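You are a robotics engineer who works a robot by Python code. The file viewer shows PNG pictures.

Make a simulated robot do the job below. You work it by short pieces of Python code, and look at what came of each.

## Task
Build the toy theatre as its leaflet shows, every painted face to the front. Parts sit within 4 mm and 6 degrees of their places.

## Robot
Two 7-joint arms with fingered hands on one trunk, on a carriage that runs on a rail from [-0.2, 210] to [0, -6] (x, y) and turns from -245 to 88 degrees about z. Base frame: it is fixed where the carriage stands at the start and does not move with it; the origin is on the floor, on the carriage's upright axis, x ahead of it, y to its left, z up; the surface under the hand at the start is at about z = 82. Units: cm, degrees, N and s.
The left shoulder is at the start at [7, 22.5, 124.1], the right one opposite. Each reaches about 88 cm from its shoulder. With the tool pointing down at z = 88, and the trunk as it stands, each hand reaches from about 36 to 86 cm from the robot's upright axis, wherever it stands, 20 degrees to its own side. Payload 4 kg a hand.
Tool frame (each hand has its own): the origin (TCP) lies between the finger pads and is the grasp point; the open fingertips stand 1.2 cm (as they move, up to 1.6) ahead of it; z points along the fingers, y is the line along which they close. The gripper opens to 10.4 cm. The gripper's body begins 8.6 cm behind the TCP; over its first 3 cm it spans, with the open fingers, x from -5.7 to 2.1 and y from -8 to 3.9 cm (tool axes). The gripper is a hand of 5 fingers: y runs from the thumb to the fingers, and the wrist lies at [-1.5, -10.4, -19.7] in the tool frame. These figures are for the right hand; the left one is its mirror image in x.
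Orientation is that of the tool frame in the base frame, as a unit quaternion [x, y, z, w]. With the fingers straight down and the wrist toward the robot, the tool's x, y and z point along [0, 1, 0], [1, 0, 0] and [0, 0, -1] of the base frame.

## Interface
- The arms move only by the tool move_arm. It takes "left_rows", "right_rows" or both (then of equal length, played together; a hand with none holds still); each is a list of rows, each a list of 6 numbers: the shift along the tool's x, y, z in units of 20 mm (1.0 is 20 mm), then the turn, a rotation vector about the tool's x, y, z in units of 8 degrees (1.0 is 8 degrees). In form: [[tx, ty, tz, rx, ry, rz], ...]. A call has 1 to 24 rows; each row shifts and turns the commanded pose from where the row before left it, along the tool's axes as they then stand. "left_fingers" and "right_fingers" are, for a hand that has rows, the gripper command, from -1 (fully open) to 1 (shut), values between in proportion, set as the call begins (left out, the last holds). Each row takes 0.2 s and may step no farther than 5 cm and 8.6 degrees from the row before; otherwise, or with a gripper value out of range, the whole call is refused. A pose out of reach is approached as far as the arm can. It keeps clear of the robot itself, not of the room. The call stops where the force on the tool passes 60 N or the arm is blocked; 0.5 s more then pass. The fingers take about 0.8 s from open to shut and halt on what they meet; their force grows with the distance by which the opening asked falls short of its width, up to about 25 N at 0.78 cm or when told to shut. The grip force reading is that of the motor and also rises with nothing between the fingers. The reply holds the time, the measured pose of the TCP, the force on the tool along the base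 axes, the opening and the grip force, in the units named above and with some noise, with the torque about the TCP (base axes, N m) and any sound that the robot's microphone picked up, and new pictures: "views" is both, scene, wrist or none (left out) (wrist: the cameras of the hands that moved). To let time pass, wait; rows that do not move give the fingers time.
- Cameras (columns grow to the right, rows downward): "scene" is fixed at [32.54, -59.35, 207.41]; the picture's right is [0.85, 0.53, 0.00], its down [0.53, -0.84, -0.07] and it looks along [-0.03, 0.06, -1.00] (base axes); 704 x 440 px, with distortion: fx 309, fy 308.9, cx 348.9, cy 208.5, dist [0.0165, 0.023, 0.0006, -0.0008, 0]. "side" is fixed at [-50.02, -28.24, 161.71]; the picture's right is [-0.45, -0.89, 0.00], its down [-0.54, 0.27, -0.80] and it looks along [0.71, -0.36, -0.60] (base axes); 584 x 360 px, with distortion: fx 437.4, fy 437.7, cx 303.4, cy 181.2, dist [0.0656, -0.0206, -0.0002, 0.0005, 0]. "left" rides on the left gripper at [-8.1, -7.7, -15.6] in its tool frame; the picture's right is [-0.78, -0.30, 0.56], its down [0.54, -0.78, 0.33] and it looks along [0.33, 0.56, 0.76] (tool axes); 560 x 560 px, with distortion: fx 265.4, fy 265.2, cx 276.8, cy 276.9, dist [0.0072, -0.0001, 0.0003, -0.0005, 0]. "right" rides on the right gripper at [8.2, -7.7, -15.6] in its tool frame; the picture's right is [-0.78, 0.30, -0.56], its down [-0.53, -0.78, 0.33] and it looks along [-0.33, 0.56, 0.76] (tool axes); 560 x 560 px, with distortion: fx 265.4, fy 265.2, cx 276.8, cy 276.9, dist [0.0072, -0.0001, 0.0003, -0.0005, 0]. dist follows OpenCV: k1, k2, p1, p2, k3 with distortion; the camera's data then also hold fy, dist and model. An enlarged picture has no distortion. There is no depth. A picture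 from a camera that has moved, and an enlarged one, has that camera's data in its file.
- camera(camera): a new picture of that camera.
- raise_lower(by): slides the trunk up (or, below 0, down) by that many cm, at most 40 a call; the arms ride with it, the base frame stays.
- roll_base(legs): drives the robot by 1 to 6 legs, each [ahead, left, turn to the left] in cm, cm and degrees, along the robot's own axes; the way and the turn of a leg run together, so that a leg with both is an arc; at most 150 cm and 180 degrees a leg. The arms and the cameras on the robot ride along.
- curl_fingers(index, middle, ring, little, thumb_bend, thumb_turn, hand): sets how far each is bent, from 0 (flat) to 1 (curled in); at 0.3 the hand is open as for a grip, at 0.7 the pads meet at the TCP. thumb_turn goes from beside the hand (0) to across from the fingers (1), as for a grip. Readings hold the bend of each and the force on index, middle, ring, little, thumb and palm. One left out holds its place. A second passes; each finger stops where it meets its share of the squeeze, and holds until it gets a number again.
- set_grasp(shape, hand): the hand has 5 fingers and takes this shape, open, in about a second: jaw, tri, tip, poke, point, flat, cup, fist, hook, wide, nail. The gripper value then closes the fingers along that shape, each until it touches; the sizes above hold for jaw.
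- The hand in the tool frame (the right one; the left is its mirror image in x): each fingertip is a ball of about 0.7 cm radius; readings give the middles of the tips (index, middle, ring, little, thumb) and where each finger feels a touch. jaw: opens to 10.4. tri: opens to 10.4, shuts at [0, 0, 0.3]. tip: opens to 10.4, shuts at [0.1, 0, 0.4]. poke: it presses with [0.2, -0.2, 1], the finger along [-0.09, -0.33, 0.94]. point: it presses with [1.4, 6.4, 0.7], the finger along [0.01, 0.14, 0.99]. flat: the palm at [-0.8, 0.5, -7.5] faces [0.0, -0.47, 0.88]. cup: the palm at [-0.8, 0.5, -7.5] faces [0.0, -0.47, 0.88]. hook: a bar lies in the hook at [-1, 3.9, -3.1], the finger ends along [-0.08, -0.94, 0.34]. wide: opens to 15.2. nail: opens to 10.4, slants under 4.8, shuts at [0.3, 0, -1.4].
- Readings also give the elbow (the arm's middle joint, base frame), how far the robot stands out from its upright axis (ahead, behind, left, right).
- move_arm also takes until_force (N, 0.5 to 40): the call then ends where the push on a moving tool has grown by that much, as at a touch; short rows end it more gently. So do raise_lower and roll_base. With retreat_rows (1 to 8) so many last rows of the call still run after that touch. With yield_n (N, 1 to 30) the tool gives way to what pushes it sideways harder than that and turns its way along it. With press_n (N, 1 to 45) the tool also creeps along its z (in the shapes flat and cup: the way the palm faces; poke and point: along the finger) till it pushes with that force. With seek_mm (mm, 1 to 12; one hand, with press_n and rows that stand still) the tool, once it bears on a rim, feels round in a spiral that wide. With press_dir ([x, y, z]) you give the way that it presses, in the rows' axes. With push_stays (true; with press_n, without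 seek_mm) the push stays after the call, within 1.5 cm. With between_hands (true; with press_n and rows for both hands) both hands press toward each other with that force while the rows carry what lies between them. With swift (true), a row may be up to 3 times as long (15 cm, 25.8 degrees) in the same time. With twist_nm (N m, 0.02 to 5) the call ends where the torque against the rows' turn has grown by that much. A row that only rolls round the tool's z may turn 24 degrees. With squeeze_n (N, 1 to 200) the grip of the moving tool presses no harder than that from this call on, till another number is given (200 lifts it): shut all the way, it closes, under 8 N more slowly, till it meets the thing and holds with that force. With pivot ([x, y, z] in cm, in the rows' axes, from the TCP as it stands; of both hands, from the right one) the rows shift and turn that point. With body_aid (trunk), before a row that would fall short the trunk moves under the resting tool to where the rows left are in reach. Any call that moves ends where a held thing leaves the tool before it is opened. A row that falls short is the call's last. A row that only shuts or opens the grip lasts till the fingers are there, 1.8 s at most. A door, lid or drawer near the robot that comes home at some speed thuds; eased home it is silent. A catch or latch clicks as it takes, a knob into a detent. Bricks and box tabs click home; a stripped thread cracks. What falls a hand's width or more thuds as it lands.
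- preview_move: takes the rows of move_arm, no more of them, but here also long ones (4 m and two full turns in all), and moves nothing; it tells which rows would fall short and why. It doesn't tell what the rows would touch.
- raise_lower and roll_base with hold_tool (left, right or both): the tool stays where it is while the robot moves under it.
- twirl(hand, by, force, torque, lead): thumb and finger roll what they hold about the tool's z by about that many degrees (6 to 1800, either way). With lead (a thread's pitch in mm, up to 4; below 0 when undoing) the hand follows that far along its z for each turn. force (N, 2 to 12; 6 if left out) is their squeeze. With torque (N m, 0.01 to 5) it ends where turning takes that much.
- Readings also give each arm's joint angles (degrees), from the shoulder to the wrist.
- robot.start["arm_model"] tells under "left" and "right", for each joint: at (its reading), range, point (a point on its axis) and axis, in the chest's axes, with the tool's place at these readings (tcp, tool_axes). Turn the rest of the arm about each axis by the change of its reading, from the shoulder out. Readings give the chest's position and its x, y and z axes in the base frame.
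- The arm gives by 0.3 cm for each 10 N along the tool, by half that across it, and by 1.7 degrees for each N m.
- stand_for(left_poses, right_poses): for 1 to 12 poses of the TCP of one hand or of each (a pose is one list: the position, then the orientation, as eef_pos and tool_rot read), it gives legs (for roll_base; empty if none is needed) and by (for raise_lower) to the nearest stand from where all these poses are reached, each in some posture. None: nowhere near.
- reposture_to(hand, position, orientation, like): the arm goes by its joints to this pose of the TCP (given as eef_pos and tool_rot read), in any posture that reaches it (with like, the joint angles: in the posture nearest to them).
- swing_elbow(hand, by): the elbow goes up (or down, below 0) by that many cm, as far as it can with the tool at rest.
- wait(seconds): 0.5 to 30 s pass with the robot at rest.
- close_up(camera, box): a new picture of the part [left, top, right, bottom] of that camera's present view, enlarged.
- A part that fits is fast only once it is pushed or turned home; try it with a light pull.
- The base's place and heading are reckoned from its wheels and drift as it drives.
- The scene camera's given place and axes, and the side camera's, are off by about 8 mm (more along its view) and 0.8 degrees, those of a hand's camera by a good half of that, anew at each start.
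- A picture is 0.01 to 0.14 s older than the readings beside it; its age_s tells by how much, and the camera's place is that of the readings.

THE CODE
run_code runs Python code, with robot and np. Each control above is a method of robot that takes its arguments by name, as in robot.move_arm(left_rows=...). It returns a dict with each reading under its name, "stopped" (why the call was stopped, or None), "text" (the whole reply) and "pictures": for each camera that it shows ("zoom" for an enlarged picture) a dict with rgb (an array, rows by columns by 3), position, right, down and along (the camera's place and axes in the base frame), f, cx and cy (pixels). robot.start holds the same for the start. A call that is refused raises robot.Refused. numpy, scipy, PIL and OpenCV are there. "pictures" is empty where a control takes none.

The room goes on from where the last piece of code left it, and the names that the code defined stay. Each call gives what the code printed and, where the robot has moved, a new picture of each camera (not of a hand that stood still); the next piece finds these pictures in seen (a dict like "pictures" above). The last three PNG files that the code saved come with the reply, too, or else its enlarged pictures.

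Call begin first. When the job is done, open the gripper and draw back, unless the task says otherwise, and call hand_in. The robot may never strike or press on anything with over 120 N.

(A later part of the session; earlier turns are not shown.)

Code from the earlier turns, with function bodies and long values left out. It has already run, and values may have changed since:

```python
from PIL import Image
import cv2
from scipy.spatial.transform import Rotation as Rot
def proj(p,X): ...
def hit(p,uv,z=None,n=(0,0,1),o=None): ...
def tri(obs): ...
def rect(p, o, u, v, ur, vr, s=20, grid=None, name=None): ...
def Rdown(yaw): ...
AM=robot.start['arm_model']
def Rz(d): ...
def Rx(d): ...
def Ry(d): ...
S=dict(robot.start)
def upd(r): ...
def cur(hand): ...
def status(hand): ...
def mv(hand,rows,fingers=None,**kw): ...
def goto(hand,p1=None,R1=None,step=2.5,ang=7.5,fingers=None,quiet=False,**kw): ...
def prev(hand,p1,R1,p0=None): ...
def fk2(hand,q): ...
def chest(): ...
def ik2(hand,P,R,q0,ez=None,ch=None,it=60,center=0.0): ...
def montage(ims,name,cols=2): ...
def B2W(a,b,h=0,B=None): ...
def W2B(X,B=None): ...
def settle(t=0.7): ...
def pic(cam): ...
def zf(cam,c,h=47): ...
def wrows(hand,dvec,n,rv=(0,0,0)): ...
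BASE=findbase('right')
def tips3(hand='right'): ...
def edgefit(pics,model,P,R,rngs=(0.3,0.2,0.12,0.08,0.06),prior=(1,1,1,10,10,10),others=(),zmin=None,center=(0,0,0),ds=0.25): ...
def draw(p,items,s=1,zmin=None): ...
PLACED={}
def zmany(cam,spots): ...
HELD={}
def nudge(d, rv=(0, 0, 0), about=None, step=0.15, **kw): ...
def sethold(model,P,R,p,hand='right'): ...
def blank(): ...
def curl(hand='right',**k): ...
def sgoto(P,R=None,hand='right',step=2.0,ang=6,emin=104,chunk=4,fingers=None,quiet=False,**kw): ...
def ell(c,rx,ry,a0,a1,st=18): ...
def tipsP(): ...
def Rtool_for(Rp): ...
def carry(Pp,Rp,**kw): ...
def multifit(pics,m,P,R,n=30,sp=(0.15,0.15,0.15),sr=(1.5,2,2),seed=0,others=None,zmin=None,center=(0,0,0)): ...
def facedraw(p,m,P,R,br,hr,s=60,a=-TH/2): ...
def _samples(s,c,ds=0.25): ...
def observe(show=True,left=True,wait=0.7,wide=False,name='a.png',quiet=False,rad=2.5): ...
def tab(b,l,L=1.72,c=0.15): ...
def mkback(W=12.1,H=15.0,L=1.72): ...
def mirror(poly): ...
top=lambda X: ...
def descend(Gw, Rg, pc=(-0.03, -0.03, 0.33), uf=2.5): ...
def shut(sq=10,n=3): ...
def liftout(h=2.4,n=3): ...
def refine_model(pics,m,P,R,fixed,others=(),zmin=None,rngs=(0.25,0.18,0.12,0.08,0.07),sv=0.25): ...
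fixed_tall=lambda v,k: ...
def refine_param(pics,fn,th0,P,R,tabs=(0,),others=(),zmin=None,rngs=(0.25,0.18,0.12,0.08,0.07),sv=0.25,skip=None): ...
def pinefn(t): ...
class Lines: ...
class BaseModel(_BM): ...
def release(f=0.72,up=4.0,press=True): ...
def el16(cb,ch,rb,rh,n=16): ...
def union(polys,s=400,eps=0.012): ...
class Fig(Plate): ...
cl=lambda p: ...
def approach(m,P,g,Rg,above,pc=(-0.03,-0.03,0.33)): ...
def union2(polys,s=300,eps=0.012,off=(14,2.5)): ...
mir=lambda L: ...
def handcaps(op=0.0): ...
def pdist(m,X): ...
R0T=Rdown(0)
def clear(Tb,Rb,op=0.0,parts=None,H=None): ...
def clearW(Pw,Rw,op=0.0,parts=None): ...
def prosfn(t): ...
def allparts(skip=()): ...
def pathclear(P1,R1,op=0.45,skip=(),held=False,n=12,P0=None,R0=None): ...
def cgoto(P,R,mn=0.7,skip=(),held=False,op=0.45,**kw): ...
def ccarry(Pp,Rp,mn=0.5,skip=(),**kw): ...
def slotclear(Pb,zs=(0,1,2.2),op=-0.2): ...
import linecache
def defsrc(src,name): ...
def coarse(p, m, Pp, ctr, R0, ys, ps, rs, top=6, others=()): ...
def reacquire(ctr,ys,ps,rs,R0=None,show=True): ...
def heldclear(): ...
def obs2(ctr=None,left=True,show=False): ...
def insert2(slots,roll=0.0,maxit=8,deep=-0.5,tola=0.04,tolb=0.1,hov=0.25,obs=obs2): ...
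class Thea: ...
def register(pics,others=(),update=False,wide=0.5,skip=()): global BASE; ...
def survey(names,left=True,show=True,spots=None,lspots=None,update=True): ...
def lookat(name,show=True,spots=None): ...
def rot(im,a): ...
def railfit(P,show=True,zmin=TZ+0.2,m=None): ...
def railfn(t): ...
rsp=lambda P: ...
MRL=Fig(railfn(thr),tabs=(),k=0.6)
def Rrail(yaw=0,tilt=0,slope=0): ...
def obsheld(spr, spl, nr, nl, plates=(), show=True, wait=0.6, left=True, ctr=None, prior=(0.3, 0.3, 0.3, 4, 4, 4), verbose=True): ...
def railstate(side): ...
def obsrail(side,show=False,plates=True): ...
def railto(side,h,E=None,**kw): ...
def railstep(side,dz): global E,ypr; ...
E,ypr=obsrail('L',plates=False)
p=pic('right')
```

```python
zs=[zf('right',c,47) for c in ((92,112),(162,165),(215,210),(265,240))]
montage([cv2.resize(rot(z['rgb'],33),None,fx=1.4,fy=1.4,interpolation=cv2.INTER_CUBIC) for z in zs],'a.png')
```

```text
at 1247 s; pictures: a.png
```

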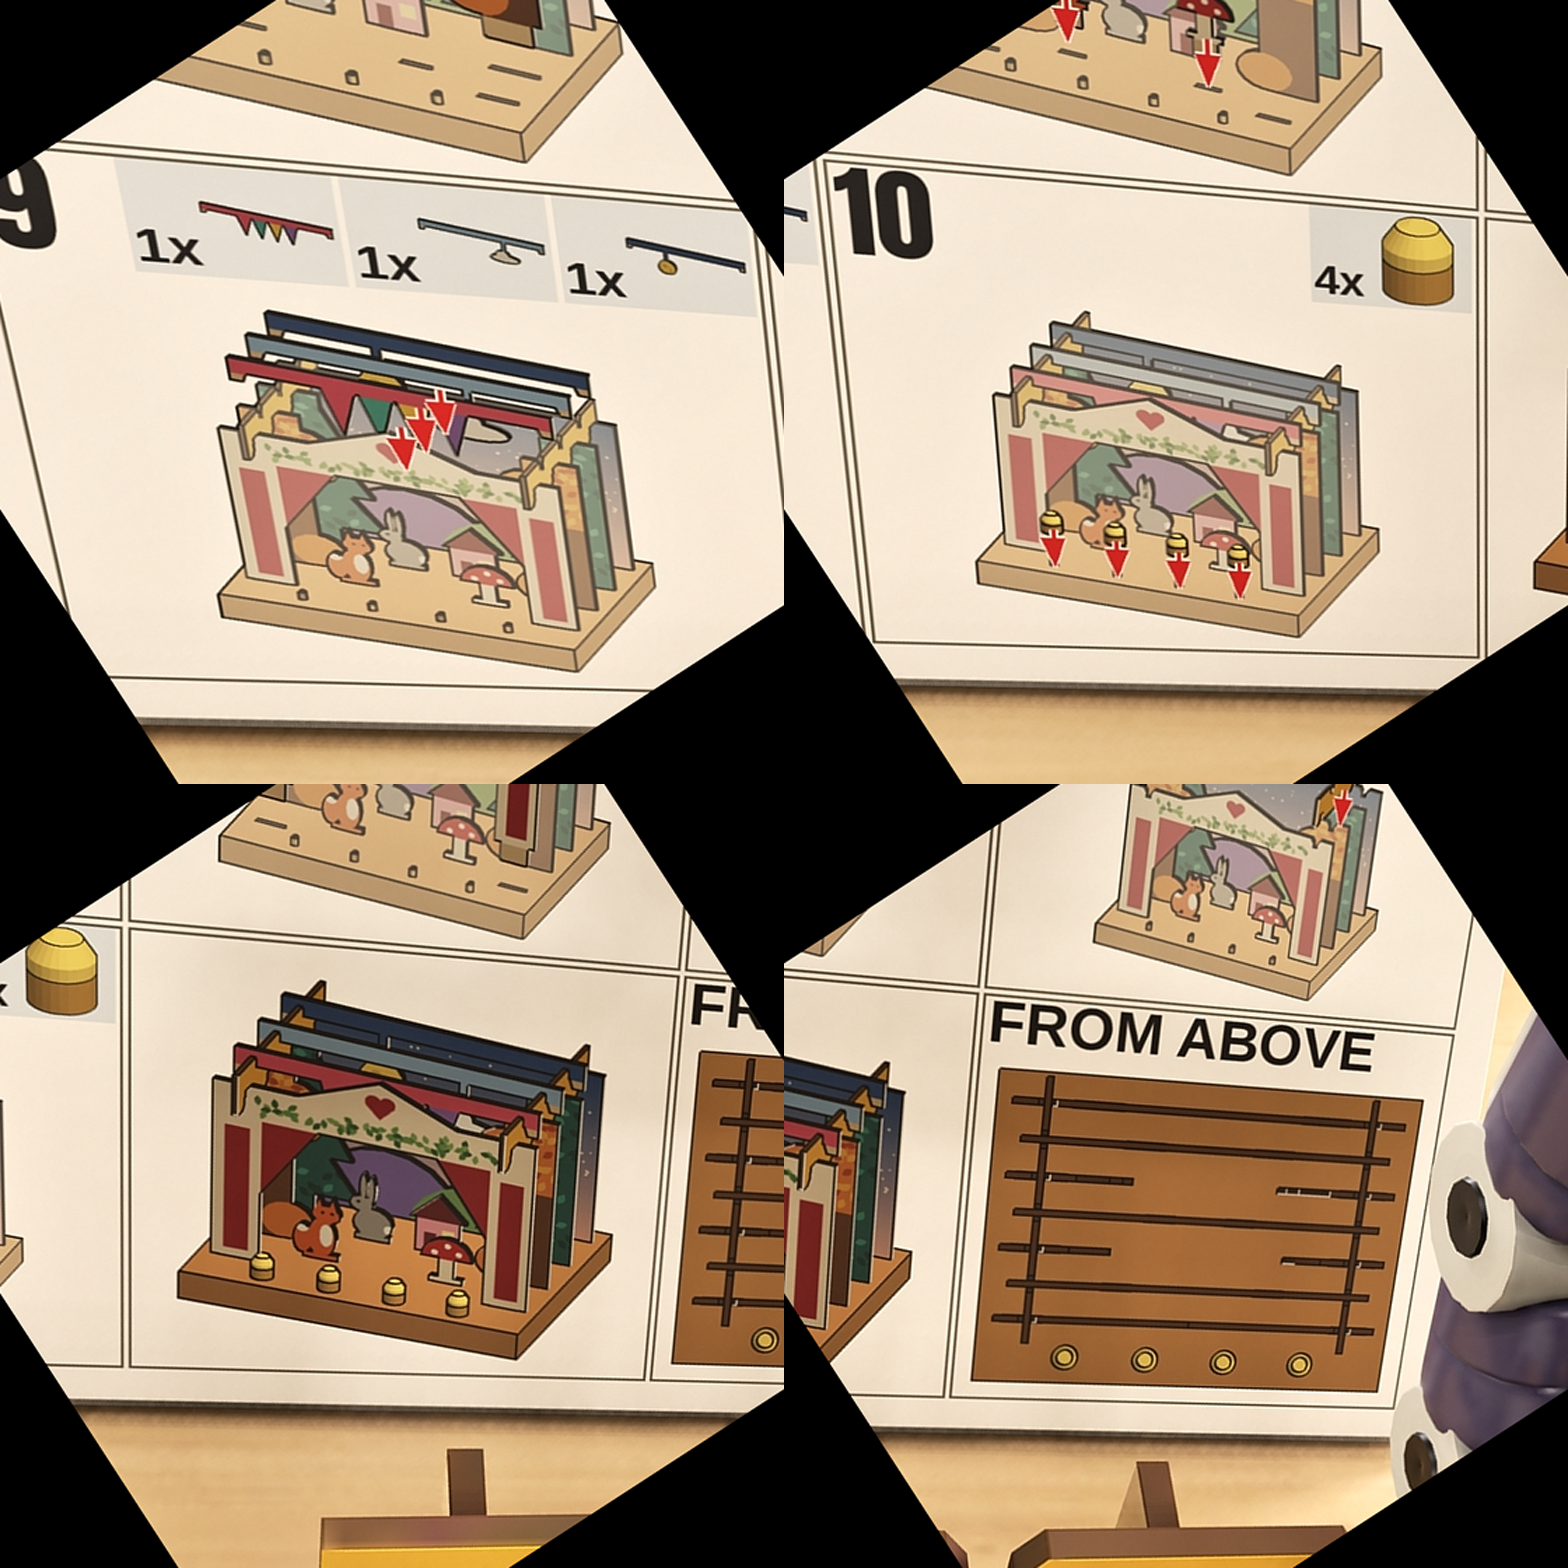

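```python
cgoto([36,-72,105],Rdown(-90)@Rx(-2))
cgoto([14,-76,100],Rdown(-90)@Ry(0)@Rx(5)); settle(0.7)
V1=zmany('right',[([5,-70,85],16)]); p1=pic('right')
cgoto([14,-77,99],Rdown(-45)@Ry(5)@Rx(5)); settle(0.7)
V2=zmany('right',[([5,-70,85],16)]); p2=pic('right')
print(p1['position'],p2['position'])
montage([rect(v[0],[0,0,85.3],[1,0,0],[0,-1,0],(-10,16),(56,85),s=28,grid=2) for v in (V1,V2)],'a.png')
```

```text
clear ((3.31, 'pros', 12), np.float64(0.36))
right p=[ 36.14 -71.96 105.07] F=[-0.2 -0.3  0.1] M=[ 0.   -0.01  0.03] gap=1.01 ff=0.0 q=[ 99.  75. -94.  98.  54. -99.  94.] elbow [2.65, -63.7, 121.65] err 0.16 0.5
clear ((8.06, 'railR', 0), np.float64(0.0))
right p=[ 13.99 -76.14 100.05] F=[ 0.8 -0.6  0.5] M=[0.01 0.02 0.05] gap=1.01 ff=0.1 q=[ 94. 112. -92. 114.  58. -84.  77.] elbow [-18.12, -58.37, 119.74] err 0.15 0.3
clear ((13.18, 'floor', 0), np.float64(1.0))
right p=[ 13.86 -76.96  99.01] F=[ 0.6 -0.4 -0.2] M=[-0.01  0.   -0.04] gap=1.01 ff=0.1 q=[ 97. 119. -95. 104.  82. -60.  18.] elbow [-21.39, -55.18, 118.28] err 0.15 0.3
[ 22.3  -69.36 116.81] [ 14.01 -67.18 116.59]
at 1258 s; pictures: scene, right, side, a.png
```

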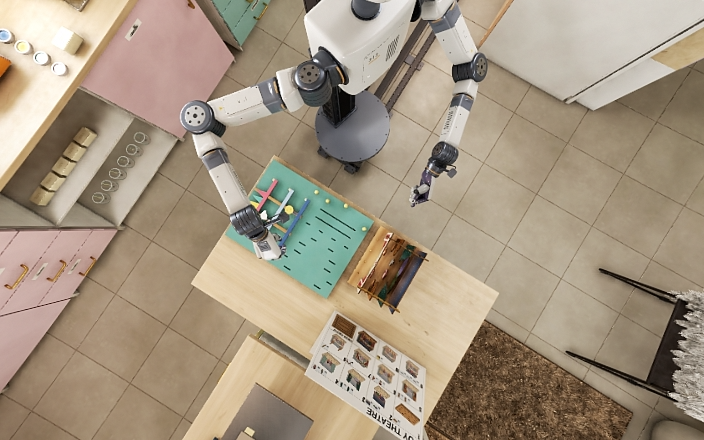

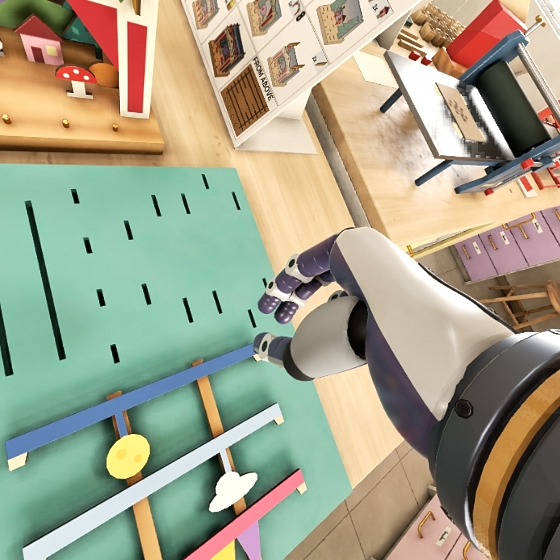

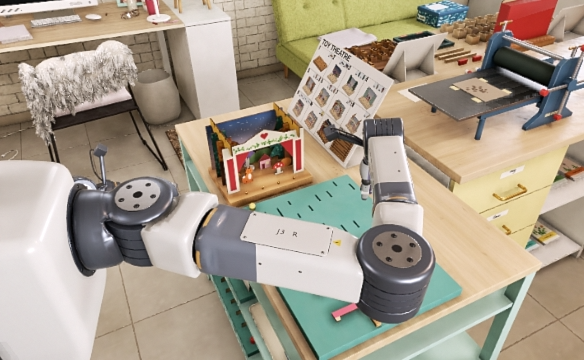

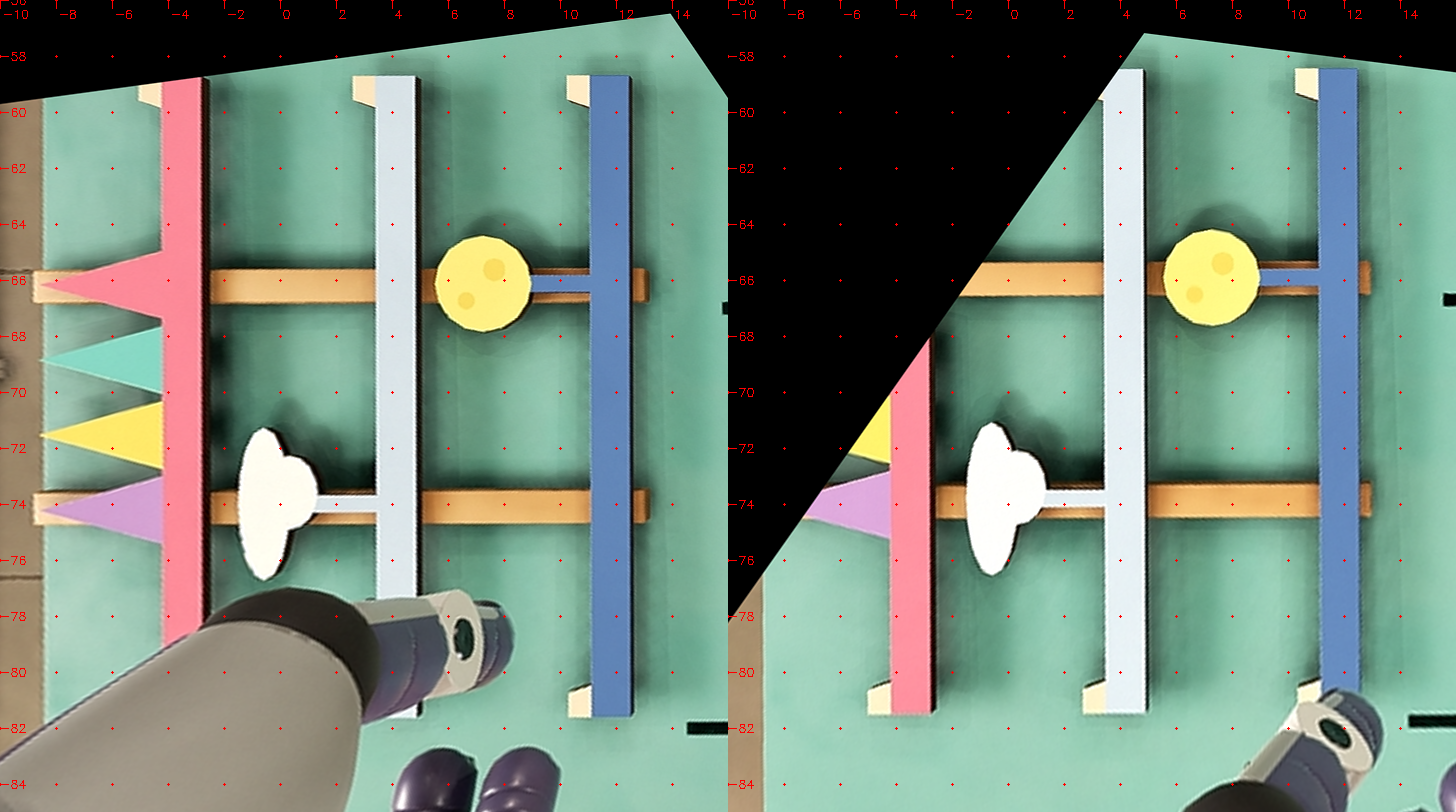

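```python
RBT=Ry(90)
def barbody(L,w,ld,l1,l2): return [(L,0),(-L,0),(-L,-w-ld),(-L+l2,-w-ld),(-L+l1,-w)],[(L-l1,-w),(L-l2,-w-ld),(L,-w-ld)]
def moonfn(t):
    L,w,ld,l1,l2,bm,hm,r,sw=t; A,B=barbody(L,w,ld,l1,l2)
    circ=[(bm+r*np.cos(a),hm+r*np.sin(a)) for a in np.pi/2+np.arange(1,16)*np.pi/8]; top=hm+r-sw*np.tan(np.pi/16)
    return A+[(bm-sw,-w),(bm-sw,top)]+circ+[(bm+sw,top),(bm+sw,-w)]+B
thm=[11.25,1.4,0.8,1.12,0.85,3.95,-5.15,1.68,0.3]
MMOON=Fig(moonfn(thm),tabs=(),k=1)
best=None
for z in (85.1,85.4,85.7,86.0):
    P0=hit(V1[0],proj(V1[0],np.array([12.5,-70.1,85.3]))[0],z=z+0.18)-[0,0,0.18]
    o=edgefit(V1,MMOON,P0,RBT,rngs=(0.3,0.2,0.12,0.08),prior=(0.5,0.5,0.5,1,1,1)); print(z,o[0],o[2]['inl'],o[2]['ntot'])
# heights by triangulation of clear corners seen in both views
def pickc(V,xy,z=85.3):
    uv=proj(V,np.array([xy[0],xy[1],z]))[0].astype(np.float32); g=cv2.cvtColor(np.asarray(V['rgb']).astype(np.uint8),cv2.COLOR_RGB2GRAY)
    return cv2.cornerSubPix(g,uv.reshape(1,1,2).copy(),(3,3),(-1,-1),(3,30,0.01)).ravel()
for a,b in (((12.5,-58.68),(12.45,-58.42)),((10.25,-58.68),(10.27,-58.42)),((10.3,-81.58),(10.3,-81.5)),((4.8,-58.68),(4.8,-58.45))):
    print(tri([(V1[0],pickc(V1[0],a)),(V2[0],pickc(V2[0],b))]))
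print(np.array(AM['right']['range']).T, np.array(AM['left']['range']).T)
print(S['robot x, y, heading'],S['stands out'])
zs=zmany('left',[([8,-70,85],12)]); montage([zs[0]['rgb']],'a.png',cols=1)
```

```text
85.1 [ 12.67 -70.11  85.74] 347 389
85.4 [ 12.67 -70.11  85.74] 346 389
85.7 [ 12.68 -70.11  85.75] 346 389
86.0 [ 12.68 -70.11  85.76] 346 389
(array([ 12.4 , -58.48,  85.03]), array([0.12, 0.12]))
(array([ 10.19, -58.51,  85.18]), array([0.11, 0.11]))
(array([ 10.29, -81.54,  85.31]), array([0.04, 0.04]))
(array([  4.71, -58.5 ,  85.07]), array([0.12, 0.12]))
[[ -66.  -23. -147.    2. -164. -115. -172.]
 [ 170.  147.  147.  144.  164.  115.  172.]] [[ -66.  -23. -147.    2. -164. -115. -172.]
 [ 170.  147.  147.  144.  164.  115.  172.]]
[0.16, -5.83, -15.5] [58.2, 75.0, 232.8, 72.2]
at 1258 s; pictures: a.png
```

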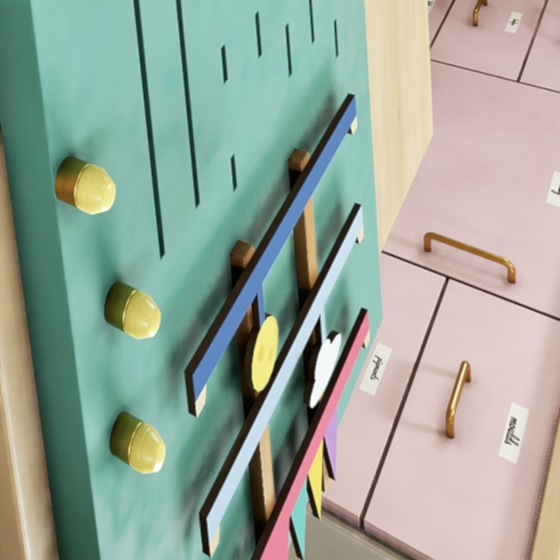

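```python
zs=zmany('left',[([10,-70,85.5],11)])
best=None
for z in (85.0,85.2,85.4,85.6):
    o=edgefit(V1+zs,MMOON,np.array([12.55,-70.1,z]),RBT,rngs=(0.3,0.2,0.12,0.08),prior=(0.5,0.5,0.5,0.7,0.7,0.7))
    th,P2,R2,a,b=refine_param(V1+zs,moonfn,thm,o[0],o[1],tabs=(),rngs=(0.25,0.18,0.12,0.08),sv=0.4); print(z,th,P2,Rot.from_matrix(RBT.T@R2).as_euler('ZYX',degrees=True),a,b)
    if best is None or a>best[0]: best=(a,th,P2,R2)
_,thm2,Pm,Rm=best
V3=zmany('right',[([10,-63,85],6),([3,-76,85],7)])
m=Fig(moonfn(thm2),tabs=(),k=1)
montage([draw(p,[(m,Pm,Rm,(255,0,0))]) for p in V1+zs+V3],'a.png')
```

```text
85.0 [11.49  1.44  0.8   1.11  0.86  4.04 -5.26  1.72  0.3 ] [ 12.46 -70.13  85.03] [-0.06 -0.24 -0.22] 489 637
85.2 [11.41  1.43  0.78  1.1   0.84  4.08 -5.22  1.71  0.3 ] [ 12.54 -70.21  85.29] [ 1.28 -0.64  0.21] 439 697
85.4 [11.18  1.44  0.78  1.02  0.76  3.85 -5.23  1.71  0.29] [ 12.59 -69.96  85.46] [-0.03 -1.02 -0.2 ] 624 781
85.6 [11.17  1.44  0.78  1.01  0.75  3.85 -5.23  1.71  0.29] [ 12.59 -69.96  85.46] [-0.02 -1.02 -0.2 ] 625 782
at 1258 s; pictures: a.png
```

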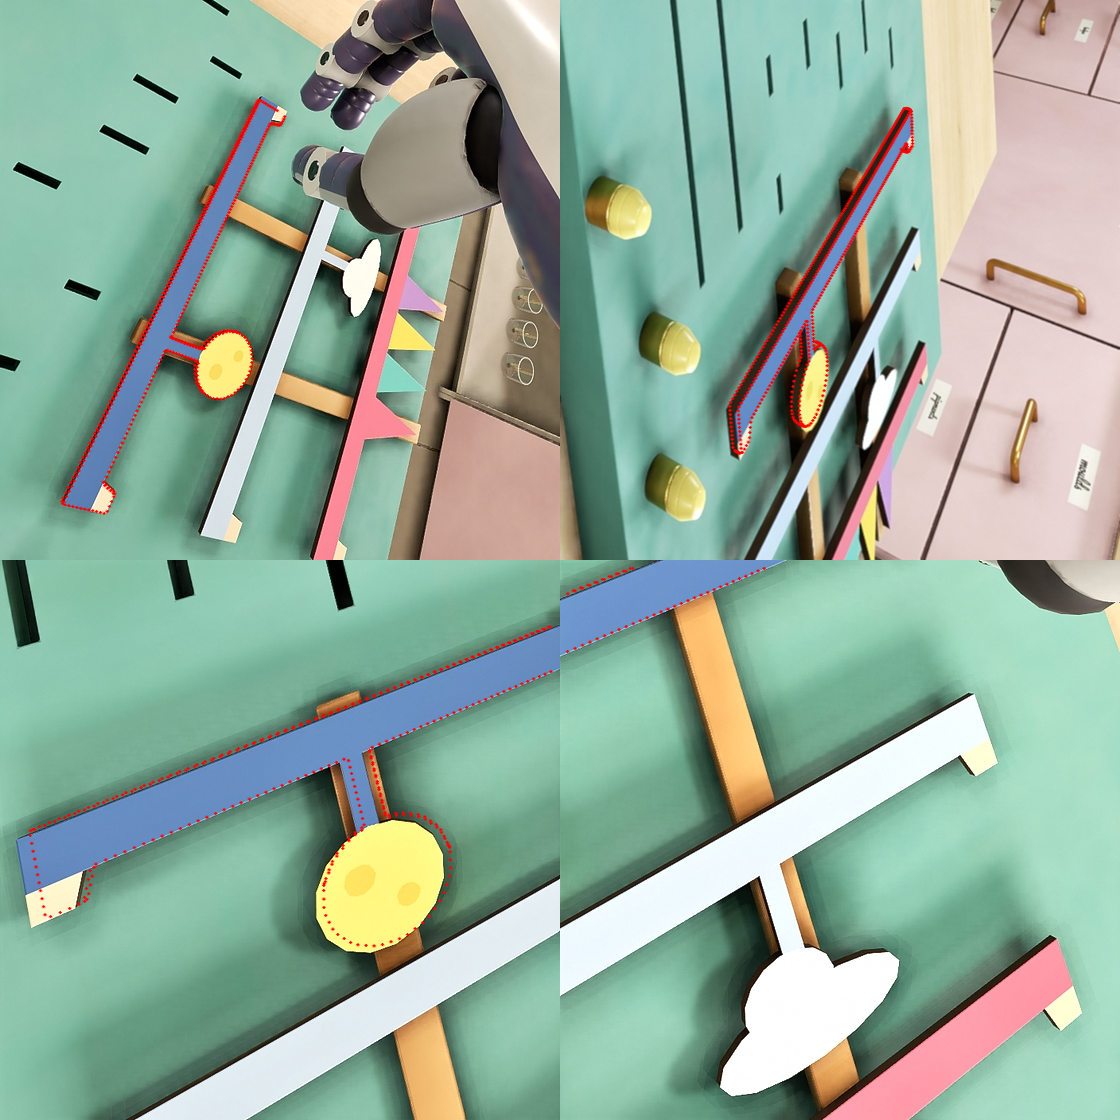

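```python
thm=[11.4,1.4,0.8,1.1,0.85,4.0,-5.2,1.7,0.3]; MMOON=Fig(moonfn(thm),tabs=(),k=1)
c0,C0=chest(); AX=np.array([0.16,-5.83,0]); h0=-15.5
def chest_at(hd,z=None):
    M=Rz(hd-h0); c=AX+M@(c0-AX)
    if z: c[2]=z
    return c,M@C0
def feas(hand,P,R,hd,z,seeds=None,ezs=(104,110,116,122)):
    ch=chest_at(hd,z); rg=np.array(AM[hand]['range']); out=[]
    for q0 in seeds or ([80,60,-80,90,60,-60,30],[70,70,-80,90,110,-50,-30],[70,50,-70,100,30,-90,100],[60,30,-70,90,-30,40,100]):
        for ez in ezs:
            q,e,el=ik2(hand,P,R,q0,ez=ez,ch=ch,it=50)
            if e<0.1 and el[2]>102: out.append((round(min(np.min(q-rg[:,0]),np.min(rg[:,1]-q),q[3]-15)),np.round(q).astype(int).tolist(),np.round(el).astype(int).tolist()))
    out.sort(key=lambda t:-t[0]); return out[0] if out else None
for hd in (-60,-75,-90):
    print('heading',hd)
    for x in (11.8,-3.5): print('  pick',x,feas('right',[x,-76.9,85.6],Rdown(0)@Rx(-2),hd,122))
    for a,b in ((4.5,2),(-4.5,5.5)):
        for h in (16.4,24): print('  place',a,h,feas('left',B2W(a,b,h),Rdown(1)@Rx(-4),hd,122))
blank()
```

```text
heading -60
Traceback (most recent call last):
  File "code183", line 16, in <module>
    for x in (11.8,-3.5): print('  pick',x,feas('right',[x,-76.9,85.6],Rdown(0)@Rx(-2),hd,122))
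                                           ~~~~^^^^^^^^^^^^^^^^^^^^^^^^^^^^^^^^^^^^^^^^^^^^^^^
  File "code183", line 11, in feas
    q,e,el=ik2(hand,P,R,q0,ez=ez,ch=ch,it=50)
           ~~~^^^^^^^^^^^^^^^^^^^^^^^^^^^^^^^
  File "code9", line 16, in ik2
    p,r,pts,ax=fk2(hand,q)
               ~~~^^^^^^^^
  File "code9", line 9, in fk2
    a=AX[hand][i]; p=PT[hand][i]; pts[i]=R@p+t; ax[i]=R@a
      ~~^^^^^^
IndexError: only integers, slices (`:`), ellipsis (`...`), numpy.newaxis (`None`) and integer or boolean arrays are valid indices
at 1258 s; pictures: none, as the robot has not moved
```

```python
CAX=np.array([0.16,-5.83,0])
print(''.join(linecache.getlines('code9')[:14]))
print(AM['right'].keys())
```

```text
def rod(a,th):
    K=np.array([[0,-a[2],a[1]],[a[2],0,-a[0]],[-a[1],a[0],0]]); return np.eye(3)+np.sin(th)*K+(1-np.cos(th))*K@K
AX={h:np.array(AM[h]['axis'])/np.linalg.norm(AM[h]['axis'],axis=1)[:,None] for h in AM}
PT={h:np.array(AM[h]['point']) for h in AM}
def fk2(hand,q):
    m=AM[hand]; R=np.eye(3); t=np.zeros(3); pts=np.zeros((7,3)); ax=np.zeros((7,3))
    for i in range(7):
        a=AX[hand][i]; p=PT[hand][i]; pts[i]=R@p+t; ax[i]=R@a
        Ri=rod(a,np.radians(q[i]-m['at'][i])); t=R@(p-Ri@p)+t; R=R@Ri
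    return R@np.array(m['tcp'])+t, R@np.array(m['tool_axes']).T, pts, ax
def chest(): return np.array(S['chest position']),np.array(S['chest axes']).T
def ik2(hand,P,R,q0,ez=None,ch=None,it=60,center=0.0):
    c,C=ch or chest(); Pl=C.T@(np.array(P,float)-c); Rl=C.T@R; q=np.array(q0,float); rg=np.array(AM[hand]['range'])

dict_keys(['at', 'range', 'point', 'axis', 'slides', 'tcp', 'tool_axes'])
at 1258 s; pictures: none, as the robot has not moved
```

```python
AX={h:np.array(AM[h]['axis'])/np.linalg.norm(AM[h]['axis'],axis=1)[:,None] for h in AM}
c,C=chest(); p,r,_,_=fk2('right',S['right_joint angles']); print(c+C@p,cur('right')[0])
def chest_at(hd,z=None):
    M=Rz(hd-h0); c=CAX+M@(c0-CAX)
    if z: c[2]=z
    return c,M@C0
for hd in (-60,-75,-90):
    print('heading',hd)
    for x in (11.8,-3.5): print('  pick',x,feas('right',[x,-76.9,85.6],Rdown(0)@Rx(-2),hd,122))
    for a,b in ((4.5,2),(-4.5,5.5)):
        for h in (16.4,24): print('  place',a,h,feas('left',B2W(a,b,h),Rdown(1)@Rx(-4),hd,122))
blank()
```

```text
[ 14.   -77.03  98.93] [ 13.89 -76.94  99.  ]
heading -60
  pick 11.8 (41, [50, 30, -34, 56, 76, -71, -57], [-18, -52, 104])
  pick -3.5 (50, [51, 56, -56, 65, 106, -62, -67], [-31, -51, 110])
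  place 4.5 16.4 (14, [77, -1, -41, 29, 0, -91, 76], [38, -30, 116])
  place 4.5 24 (12, [88, 2, -61, 27, 22, -94, 77], [39, -30, 122])
  place -4.5 16.4 (16, [90, 12, -95, 60, 54, -99, 107], [44, -27, 122])
  place -4.5 24 (6, [65, -15, -7, 60, -43, -109, 57], [30, -32, 110])
heading -75
  pick 11.8 (6, [67, 2, -35, 21, 70, -70, -74], [-12, -49, 110])
  pick -3.5 (30, [53, 18, -20, 45, 64, -84, -75], [-22, -47, 104])
  place 4.5 16.4 (21, [90, 36, -95, 60, 52, -94, 100], [49, -30, 122])
  place 4.5 24 (11, [89, 35, -77, 60, 41, -104, 91], [48, -30, 122])
  place -4.5 16.4 (10, [90, 38, -94, 80, 54, -105, 115], [49, -29, 122])
  place -4.5 24 None
heading -90
  pick 11.8 None
  pick -3.5 None
  place 4.5 16.4 (18, [91, 62, -95, 78, 52, -97, 105], [52, -30, 122])
  place 4.5 24 (7, [89, 62, -79, 77, 45, -108, 95], [51, -30, 122])
  place -4.5 16.4 (7, [91, 63, -94, 95, 55, -108, 119], [52, -30, 122])
  place -4.5 24 None
at 1258 s; pictures: a.png
```

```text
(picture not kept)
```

```python
GR=np.array([[0,0,1],[1,0,0],[0,1,0]],float)   # right tool axes in the bar frame (edge pinch)
GL=R0T@Rx(-4)
print(GR, np.allclose(RBT@GR,Rdown(0)))
ps=pic('scene')
for uv in ((135,0),(65,100),(0,195)): print('counter edge',hit(ps,uv,z=90))
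for uv in ((235,58),(185,135),(118,232)): print('cabinet foot',hit(ps,uv,z=0))
sdR=([60,45,-50,70,80,-50,-40],[50,40,-50,100,0,0,0],[40,30,-40,100,60,40,-40],[40,30,-40,100,-60,40,60])
sdL=([80,20,-70,70,30,-90,90],[70,40,-70,100,70,-60,30])
for hd,z in ((-65,122),(-65,130)):
    print(hd,z,'place',[feas('left',B2W(a,b,h),Rdown(1)@Ry(ln)@Rx(-4),hd,z,seeds=sdL,ezs=(112,120,128)) for a,b,h,ln in ((4.5,2,16.4,10),(-4.5,5.5,24,10))])
    print('   pick',[feas('right',[x,-76.9,85.6],Rdown(0)@Rx(-2),hd,z,seeds=sdR[:1],ezs=(104,110,116)) for x in (11.8,-3.5)])
    for psi in (-40,-60,-80):
        for tau in (20,45):
            Rb=Rz(psi)@Ry(tau); Pb=np.array([20,-64,99])
            print('  ',psi,tau,'R',feas('right',Pb+Rb@[0,-6.8,-0.7],Rb@GR,hd,z,seeds=sdR,ezs=(104,112)),'L',feas('left',Pb+Rb@[0,2,-0.4],Rb@GL,hd,z,seeds=sdL,ezs=(110,118,126)))
blank()
```

```text
[[0. 0. 1.]
 [1. 0. 0.]
 [0. 1. 0.]] True
counter edge [-86.01 -28.04  90.  ]
counter edge [-86.07 -75.04  90.  ]
counter edge [ -84.05 -116.64   90.  ]
cabinet foot [-98.03  -1.54   0.  ]
cabinet foot [-97.44 -64.91   0.  ]
cabinet foot [ -97.87 -142.67    0.  ]
-65 122 place [(-2, [85, 0, -62, 13, 20, -90, 73], [36, -34, 120]), (9, [101, 13, -103, 55, 66, -106, 97], [43, -30, 128])]
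   pick [(33, [53, 19, -28, 48, 68, -74, -61], [-15, -51, 104]), (45, [58, 48, -62, 60, 106, -63, -68], [-30, -51, 110])]
   -40 20 R (45, [41, 47, -72, 99, 96, 40, -41], [-32, -47, 104]) L (27, [98, 4, -104, 72, 80, -80, 95], [38, -33, 126])
   -40 45 R (35, [39, 48, -55, 109, -7, -28, 66], [-33, -47, 104]) L (22, [98, -1, -113, 48, 115, -80, 70], [35, -34, 126])
   -60 20 R (37, [46, 43, -84, 107, -63, -68, 113], [-29, -48, 104]) L (29, [98, 6, -105, 73, 81, -73, 74], [39, -32, 126])
   -60 45 R (26, [44, 44, -67, 118, -22, -61, 81], [-30, -48, 104]) L (17, [82, -6, -71, 37, 72, -98, 46], [32, -35, 118])
   -80 20 R (16, [53, 32, -96, 106, -53, -99, 101], [-22, -50, 104]) L (31, [83, 8, -81, 71, 65, -81, 47], [40, -32, 118])
   -80 45 R (20, [51, 34, -79, 117, -26, -95, 87], [-23, -50, 104]) L (7, [81, -16, -49, 23, 47, -101, 18], [27, -36, 118])
-65 130 place [None, (7, [86, 14, -88, 55, 48, -108, 97], [43, -30, 128])]
   pick [(18, [51, 6, 5, 33, 39, -74, -80], [-9, -48, 110]), (33, [43, 33, -29, 48, 81, -72, -77], [-25, -48, 110])]
   -40 20 R (58, [22, 35, -51, 86, 63, 32, -23], [-29, -41, 104]) L (27, [84, 4, -98, 69, 66, -81, 94], [38, -33, 126])
   -40 45 R (44, [20, 36, -38, 100, -3, -17, 44], [-30, -40, 104]) L (22, [84, -1, -98, 45, 95, -81, 70], [35, -34, 126])
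   -60 20 R (50, [25, 35, -63, 94, -83, -56, 119], [-28, -41, 104]) L (29, [84, 6, -97, 70, 66, -74, 74], [39, -32, 126])
   -60 45 R (36, [22, 35, -50, 108, -35, -48, 76], [-29, -41, 104]) L (16, [84, -7, -100, 32, 97, -83, 44], [32, -35, 126])
   -80 20 R (29, [32, 27, -78, 93, -70, -86, 105], [-23, -43, 104]) L (30, [84, 7, -97, 68, 71, -66, 51], [40, -32, 126])
   -80 45 R (34, [30, 29, -65, 108, -42, -81, 84], [-24, -43, 104]) L (-4, [85, -20, -135, 11, 133, -82, 13], [25, -36, 126])
at 1258 s; pictures: a.png
```

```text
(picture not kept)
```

```python
p,r=cur('left'); print(p,r[:,2],S['left_elbow'])
Pl=np.array([55,-14,108.]); Rl=Rdown(10)@Rx(-4)
print(prev('left',p+[2,8,10],r).split('\n')[0])
goto('left',p+[2,8,10],r); print(S['left_elbow'])
print(prev('left',Pl,Rl).split('\n')[0])
goto('left',Pl,Rl); print(S['left_elbow'])
upd(robot.set_grasp(shape='tri',hand='left')); mv('left',[[0]*6]*3,fingers=0.76,squeeze_n=10); settle(0.5); print(np.array(S['left_fingertips']))
```

```text
[ 44.24 -39.73  90.44] [-0.54 -0.84 -0.1 ] [38.63, 12.32, 98.18]
every row is in reach
left p=[ 46.33 -31.58 100.56] F=[0.8 0.2 0.9] M=[0.03 0.02 0.  ] gap=9.61 ff=0.0 q=[ 53.  26. -64. 100.  76. -40.  99.] err 0.21 cm 0.3 deg
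[40.75, 20.01, 102.56]
every row is in reach
left p=[ 54.98 -13.91 108.01] F=[ 0.1 -0.6  0.4] M=[-0.02  0.01  0.  ] gap=9.61 ff=0.0 q=[  99.   24.  -89.  108.   59. -104.  103.] err 0.09 cm 0.3 deg
[46.33, 16.98, 125.22]
[[-0.77  1.33  0.47]
 [ 0.89  1.35  0.37]
 [ 2.43 -0.63 -5.51]
 [ 3.56 -0.84 -6.15]
 [ 0.01 -1.36  0.32]]
at 1267 s; pictures: scene, left, side
```

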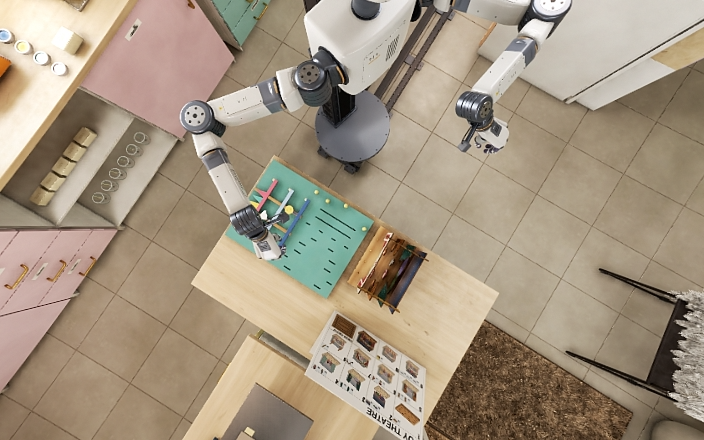

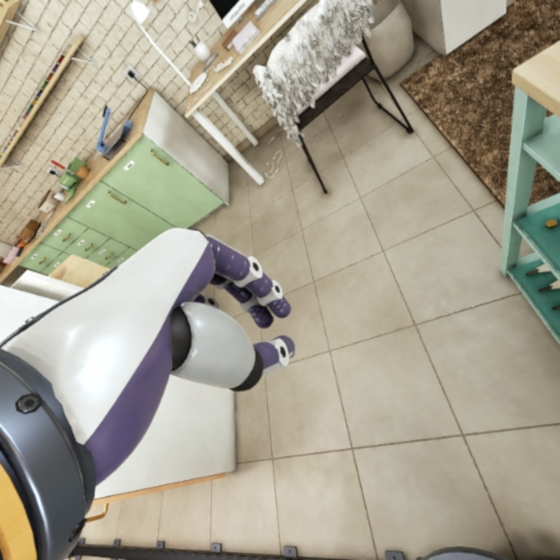

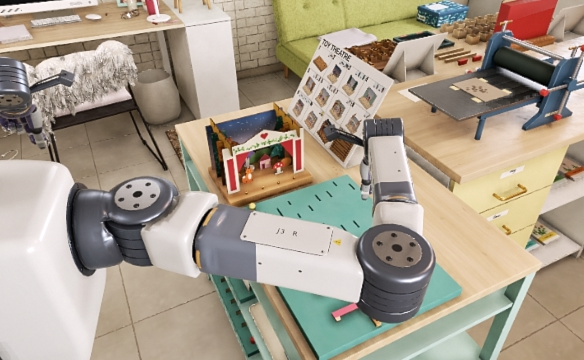

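```python
for a in (-17,-18,-17):
    r=upd(robot.roll_base(legs=[[0,0,a]],hold_tool='right')); print(r['stopped'],S['robot x, y, heading'],status('right'),S['right_elbow'],'| left',cur('left')[0],S['left_elbow'])
    if r['stopped'] or S['right_elbow'][2]<104: break
print(S['chest position'])
```

```text
None [0.19, -6.2, -32.2] right p=[ 13.89 -76.98  98.89] F=[-0.4 -0.1 -0.5] M=[-0.02  0.    0.02] gap=1.01 ff=0.0 q=[ 93.  91. -95.  99.  81. -57.  25.] [-22.95, -58.41, 120.1] | left [ 50.3  -29.72 108.01] [50.83, 2.76, 125.2]
None [0.05, -6.02, -50.4] right p=[ 14.04 -76.82  98.81] F=[-0.1  0.8  1.3] M=[0.01 0.01 0.  ] gap=1.01 ff=0.1 q=[ 88.  60. -91.  87.  81. -56.  26.] [-22.59, -58.5, 120.67] | left [ 40.52 -43.99 108.01] [51.27, -13.16, 125.77]
None [-0.1, -6.03, -66.9] right p=[ 14.06 -76.92  98.84] F=[-0.2  0.  -0.4] M=[-0.01 -0.01 -0.01] gap=1.01 ff=0.0 q=[ 88.  31. -90.  68.  84. -56.  18.] [-20.93, -55.26, 120.11] | left [ 27.69 -54.09 108.08] [46.87, -27.84, 125.74]
[-0.04, -6.09, 121.14]
at 1276 s; pictures: scene, left, side
```

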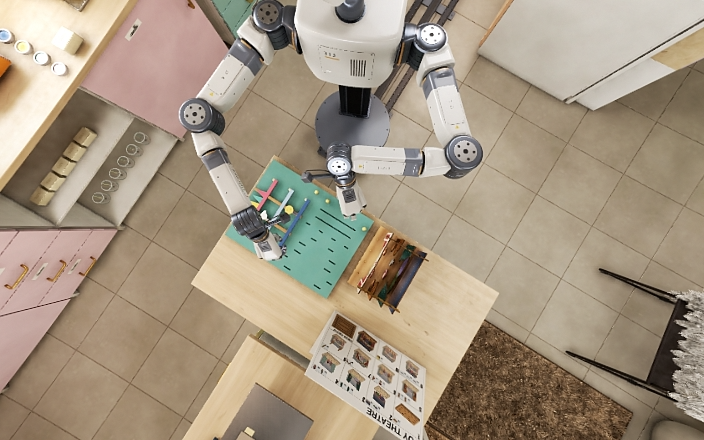

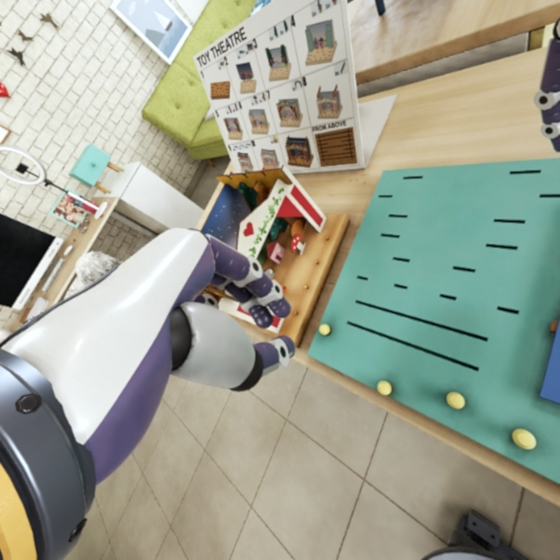

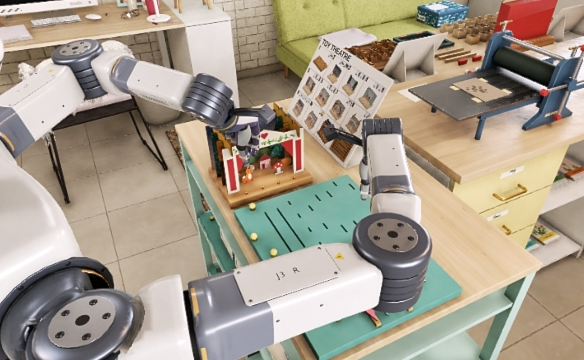

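```python
def barfit(m,P,R=RBT,hand='right',show=True,spots=None,prior=(0.4,0.4,0.3,1,1,1),ds=None,sethold_=True):
    P=np.array(P,float); pr=zmany(hand,spots or [(P+R@[0,5,-2.5],7.5),(P+R@[0,-6,-1.5],6.5)]); best=None
    for d in ds or ([0,0,0],[0,.3,0],[0,-.3,0],[.25,0,0],[-.25,0,0],[.25,.3,0],[-.25,.3,0],[.25,-.3,0],[-.25,-.3,0],[0,.6,0],[0,-.6,0],[.5,0,0],[-.5,0,0]):
        o=edgefit(pr,m,P+d,R,rngs=(0.25,0.15,0.1,0.07),prior=prior)
        if best is None or o[2]['inl']>best[2]['inl']: best=o
        if best[2]['inl']>0.9*best[2]['ntot']: break
    P,R,info=best; print('bar',P,Rot.from_matrix(RBT.T@R).as_euler('ZYX',degrees=True),'inl %d/%d'%(info['inl'],info['ntot']),'sd',info['sd'][:3])
    if show: montage([draw(p,[(m,P,R,(255,0,0))]) for p in pr],'a.png')
    if sethold_: sethold(m,P,R,pr[0],hand); HELD['pics']=pr; HELD['info']=info
    return P,R
Rg=Rdown(0)@Rx(-2)
print(prev('right',[11.8,-76.9,85.6],Rg).split('\n')[0])
sgoto([11.8,-76.9,90.5],Rg,fingers=0.52); settle(0.7); print(tips3())
P,R=barfit(MMOON,[12.5,-70.1,85.26])
```

```text
every row is in reach
right p=[ 11.86 -77.    90.34] F=[-0.2  0.9 -0.2] M=[0.02 0.02 0.01] gap=2.54 ff=0.1 q=[ 73.  28. -75.  51. 106. -60. -56.] elbow [-19.76, -54.09, 112.63] err 0.20 0.2
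idx [0.82 1.9  0.39] mid [-0.81  2.    0.45] th [-0.05 -1.98  0.3 ] f [0. 0. 0.] gap 2.54
bar [ 12.43 -69.94  85.06] [ 0.37  0.82 -0.34] inl 425/451 sd [0.02 0.01 0.05]
at 1279 s; pictures: scene, right, side, a.png
```

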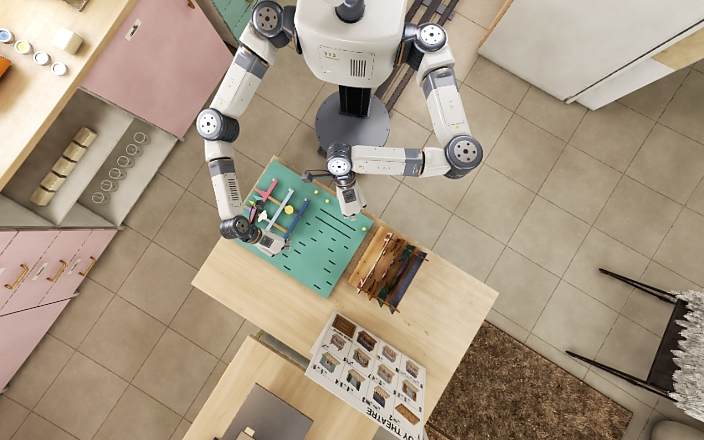

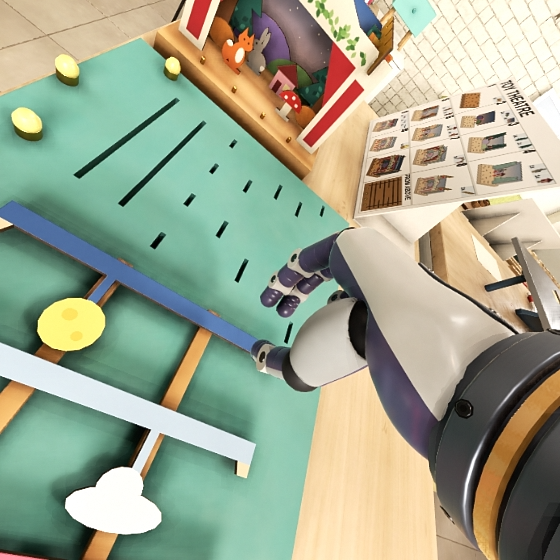

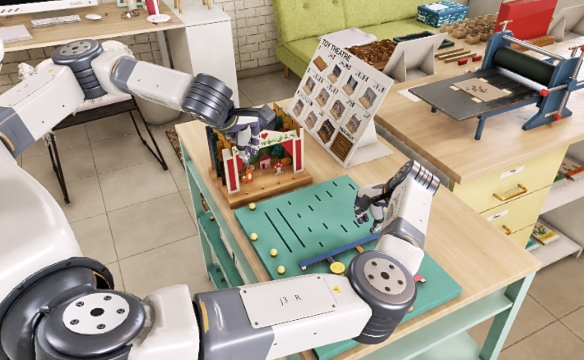

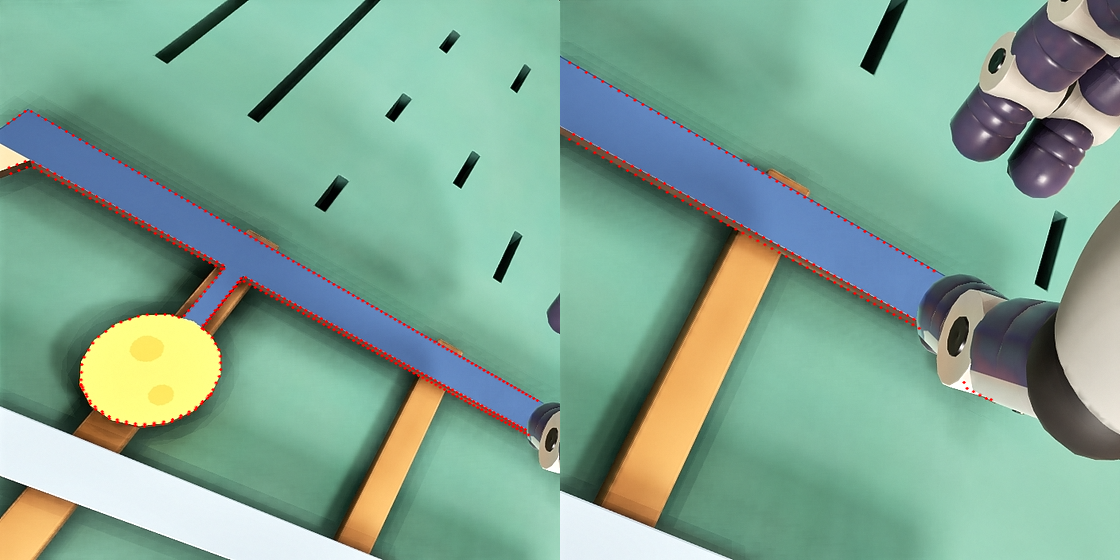

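```python
g=np.array([0,-6.6,-0.7]); pc=(0,0,0.36)
descend(P+R@g+[0,0,1.6],Rg,pc); P,R=barfit(MMOON,P,show=False); print(np.round(tipsP()[[0,1,4]],2).tolist())
descend(P+R@g+[0,0,0.25],Rg,pc,uf=1.5); P,R=barfit(MMOON,P,show=False); print(np.round(tipsP()[[0,1,4]],2).tolist(),status('right'))
r=mv('right',wrows('right',[0,0,-0.6],8),until_force=1.5); settle(0.5)
P,R=barfit(MMOON,P); print(np.round(tipsP()[[0,1,4]],2).tolist(),status('right'),tips3())
```

```text
bar [ 12.53 -69.89  85.31] [-0.07  0.57 -0.17] inl 393/416 sd [0.02 0.01 0.04]
[[-1.38, -5.76, 1.18], [-1.33, -7.39, 1.28], [-1.29, -6.63, -2.7]]
bar [ 12.55 -69.87  85.25] [ 0.11  0.66 -0.27] inl 409/427 sd [0.02 0.01 0.04]
[[-0.37, -5.74, 1.21], [-0.32, -7.37, 1.31], [-0.28, -6.6, -2.67]] right p=[ 11.81 -76.54  86.01] F=[-0.3 -0.5  0.4] M=[ 0.06 -0.02  0.01] gap=2.54 ff=0.1 q=[ 70.  27. -76.  48. 107. -57. -60.]
bar [ 12.48 -69.95  85.19] [ 0.04  0.58 -0.32] inl 401/417 sd [0.02 0.01 0.04]
[[0.07, -5.74, 1.25], [0.12, -7.37, 1.35], [0.16, -6.6, -2.63]] right p=[ 11.97 -76.48  85.51] F=[ 0.3 -2.   3.3] M=[ 0.02  0.01 -0.02] gap=2.31 ff=0.1 q=[ 69.  27. -76.  48. 107. -57. -60.] idx [0.82 1.9  0.39] mid [-0.81  2.    0.45] th [-0.05 -1.98  0.3 ] f [0.  0.  2.1] gap 2.31
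at 1286 s; pictures: scene, right, side, a.png
```

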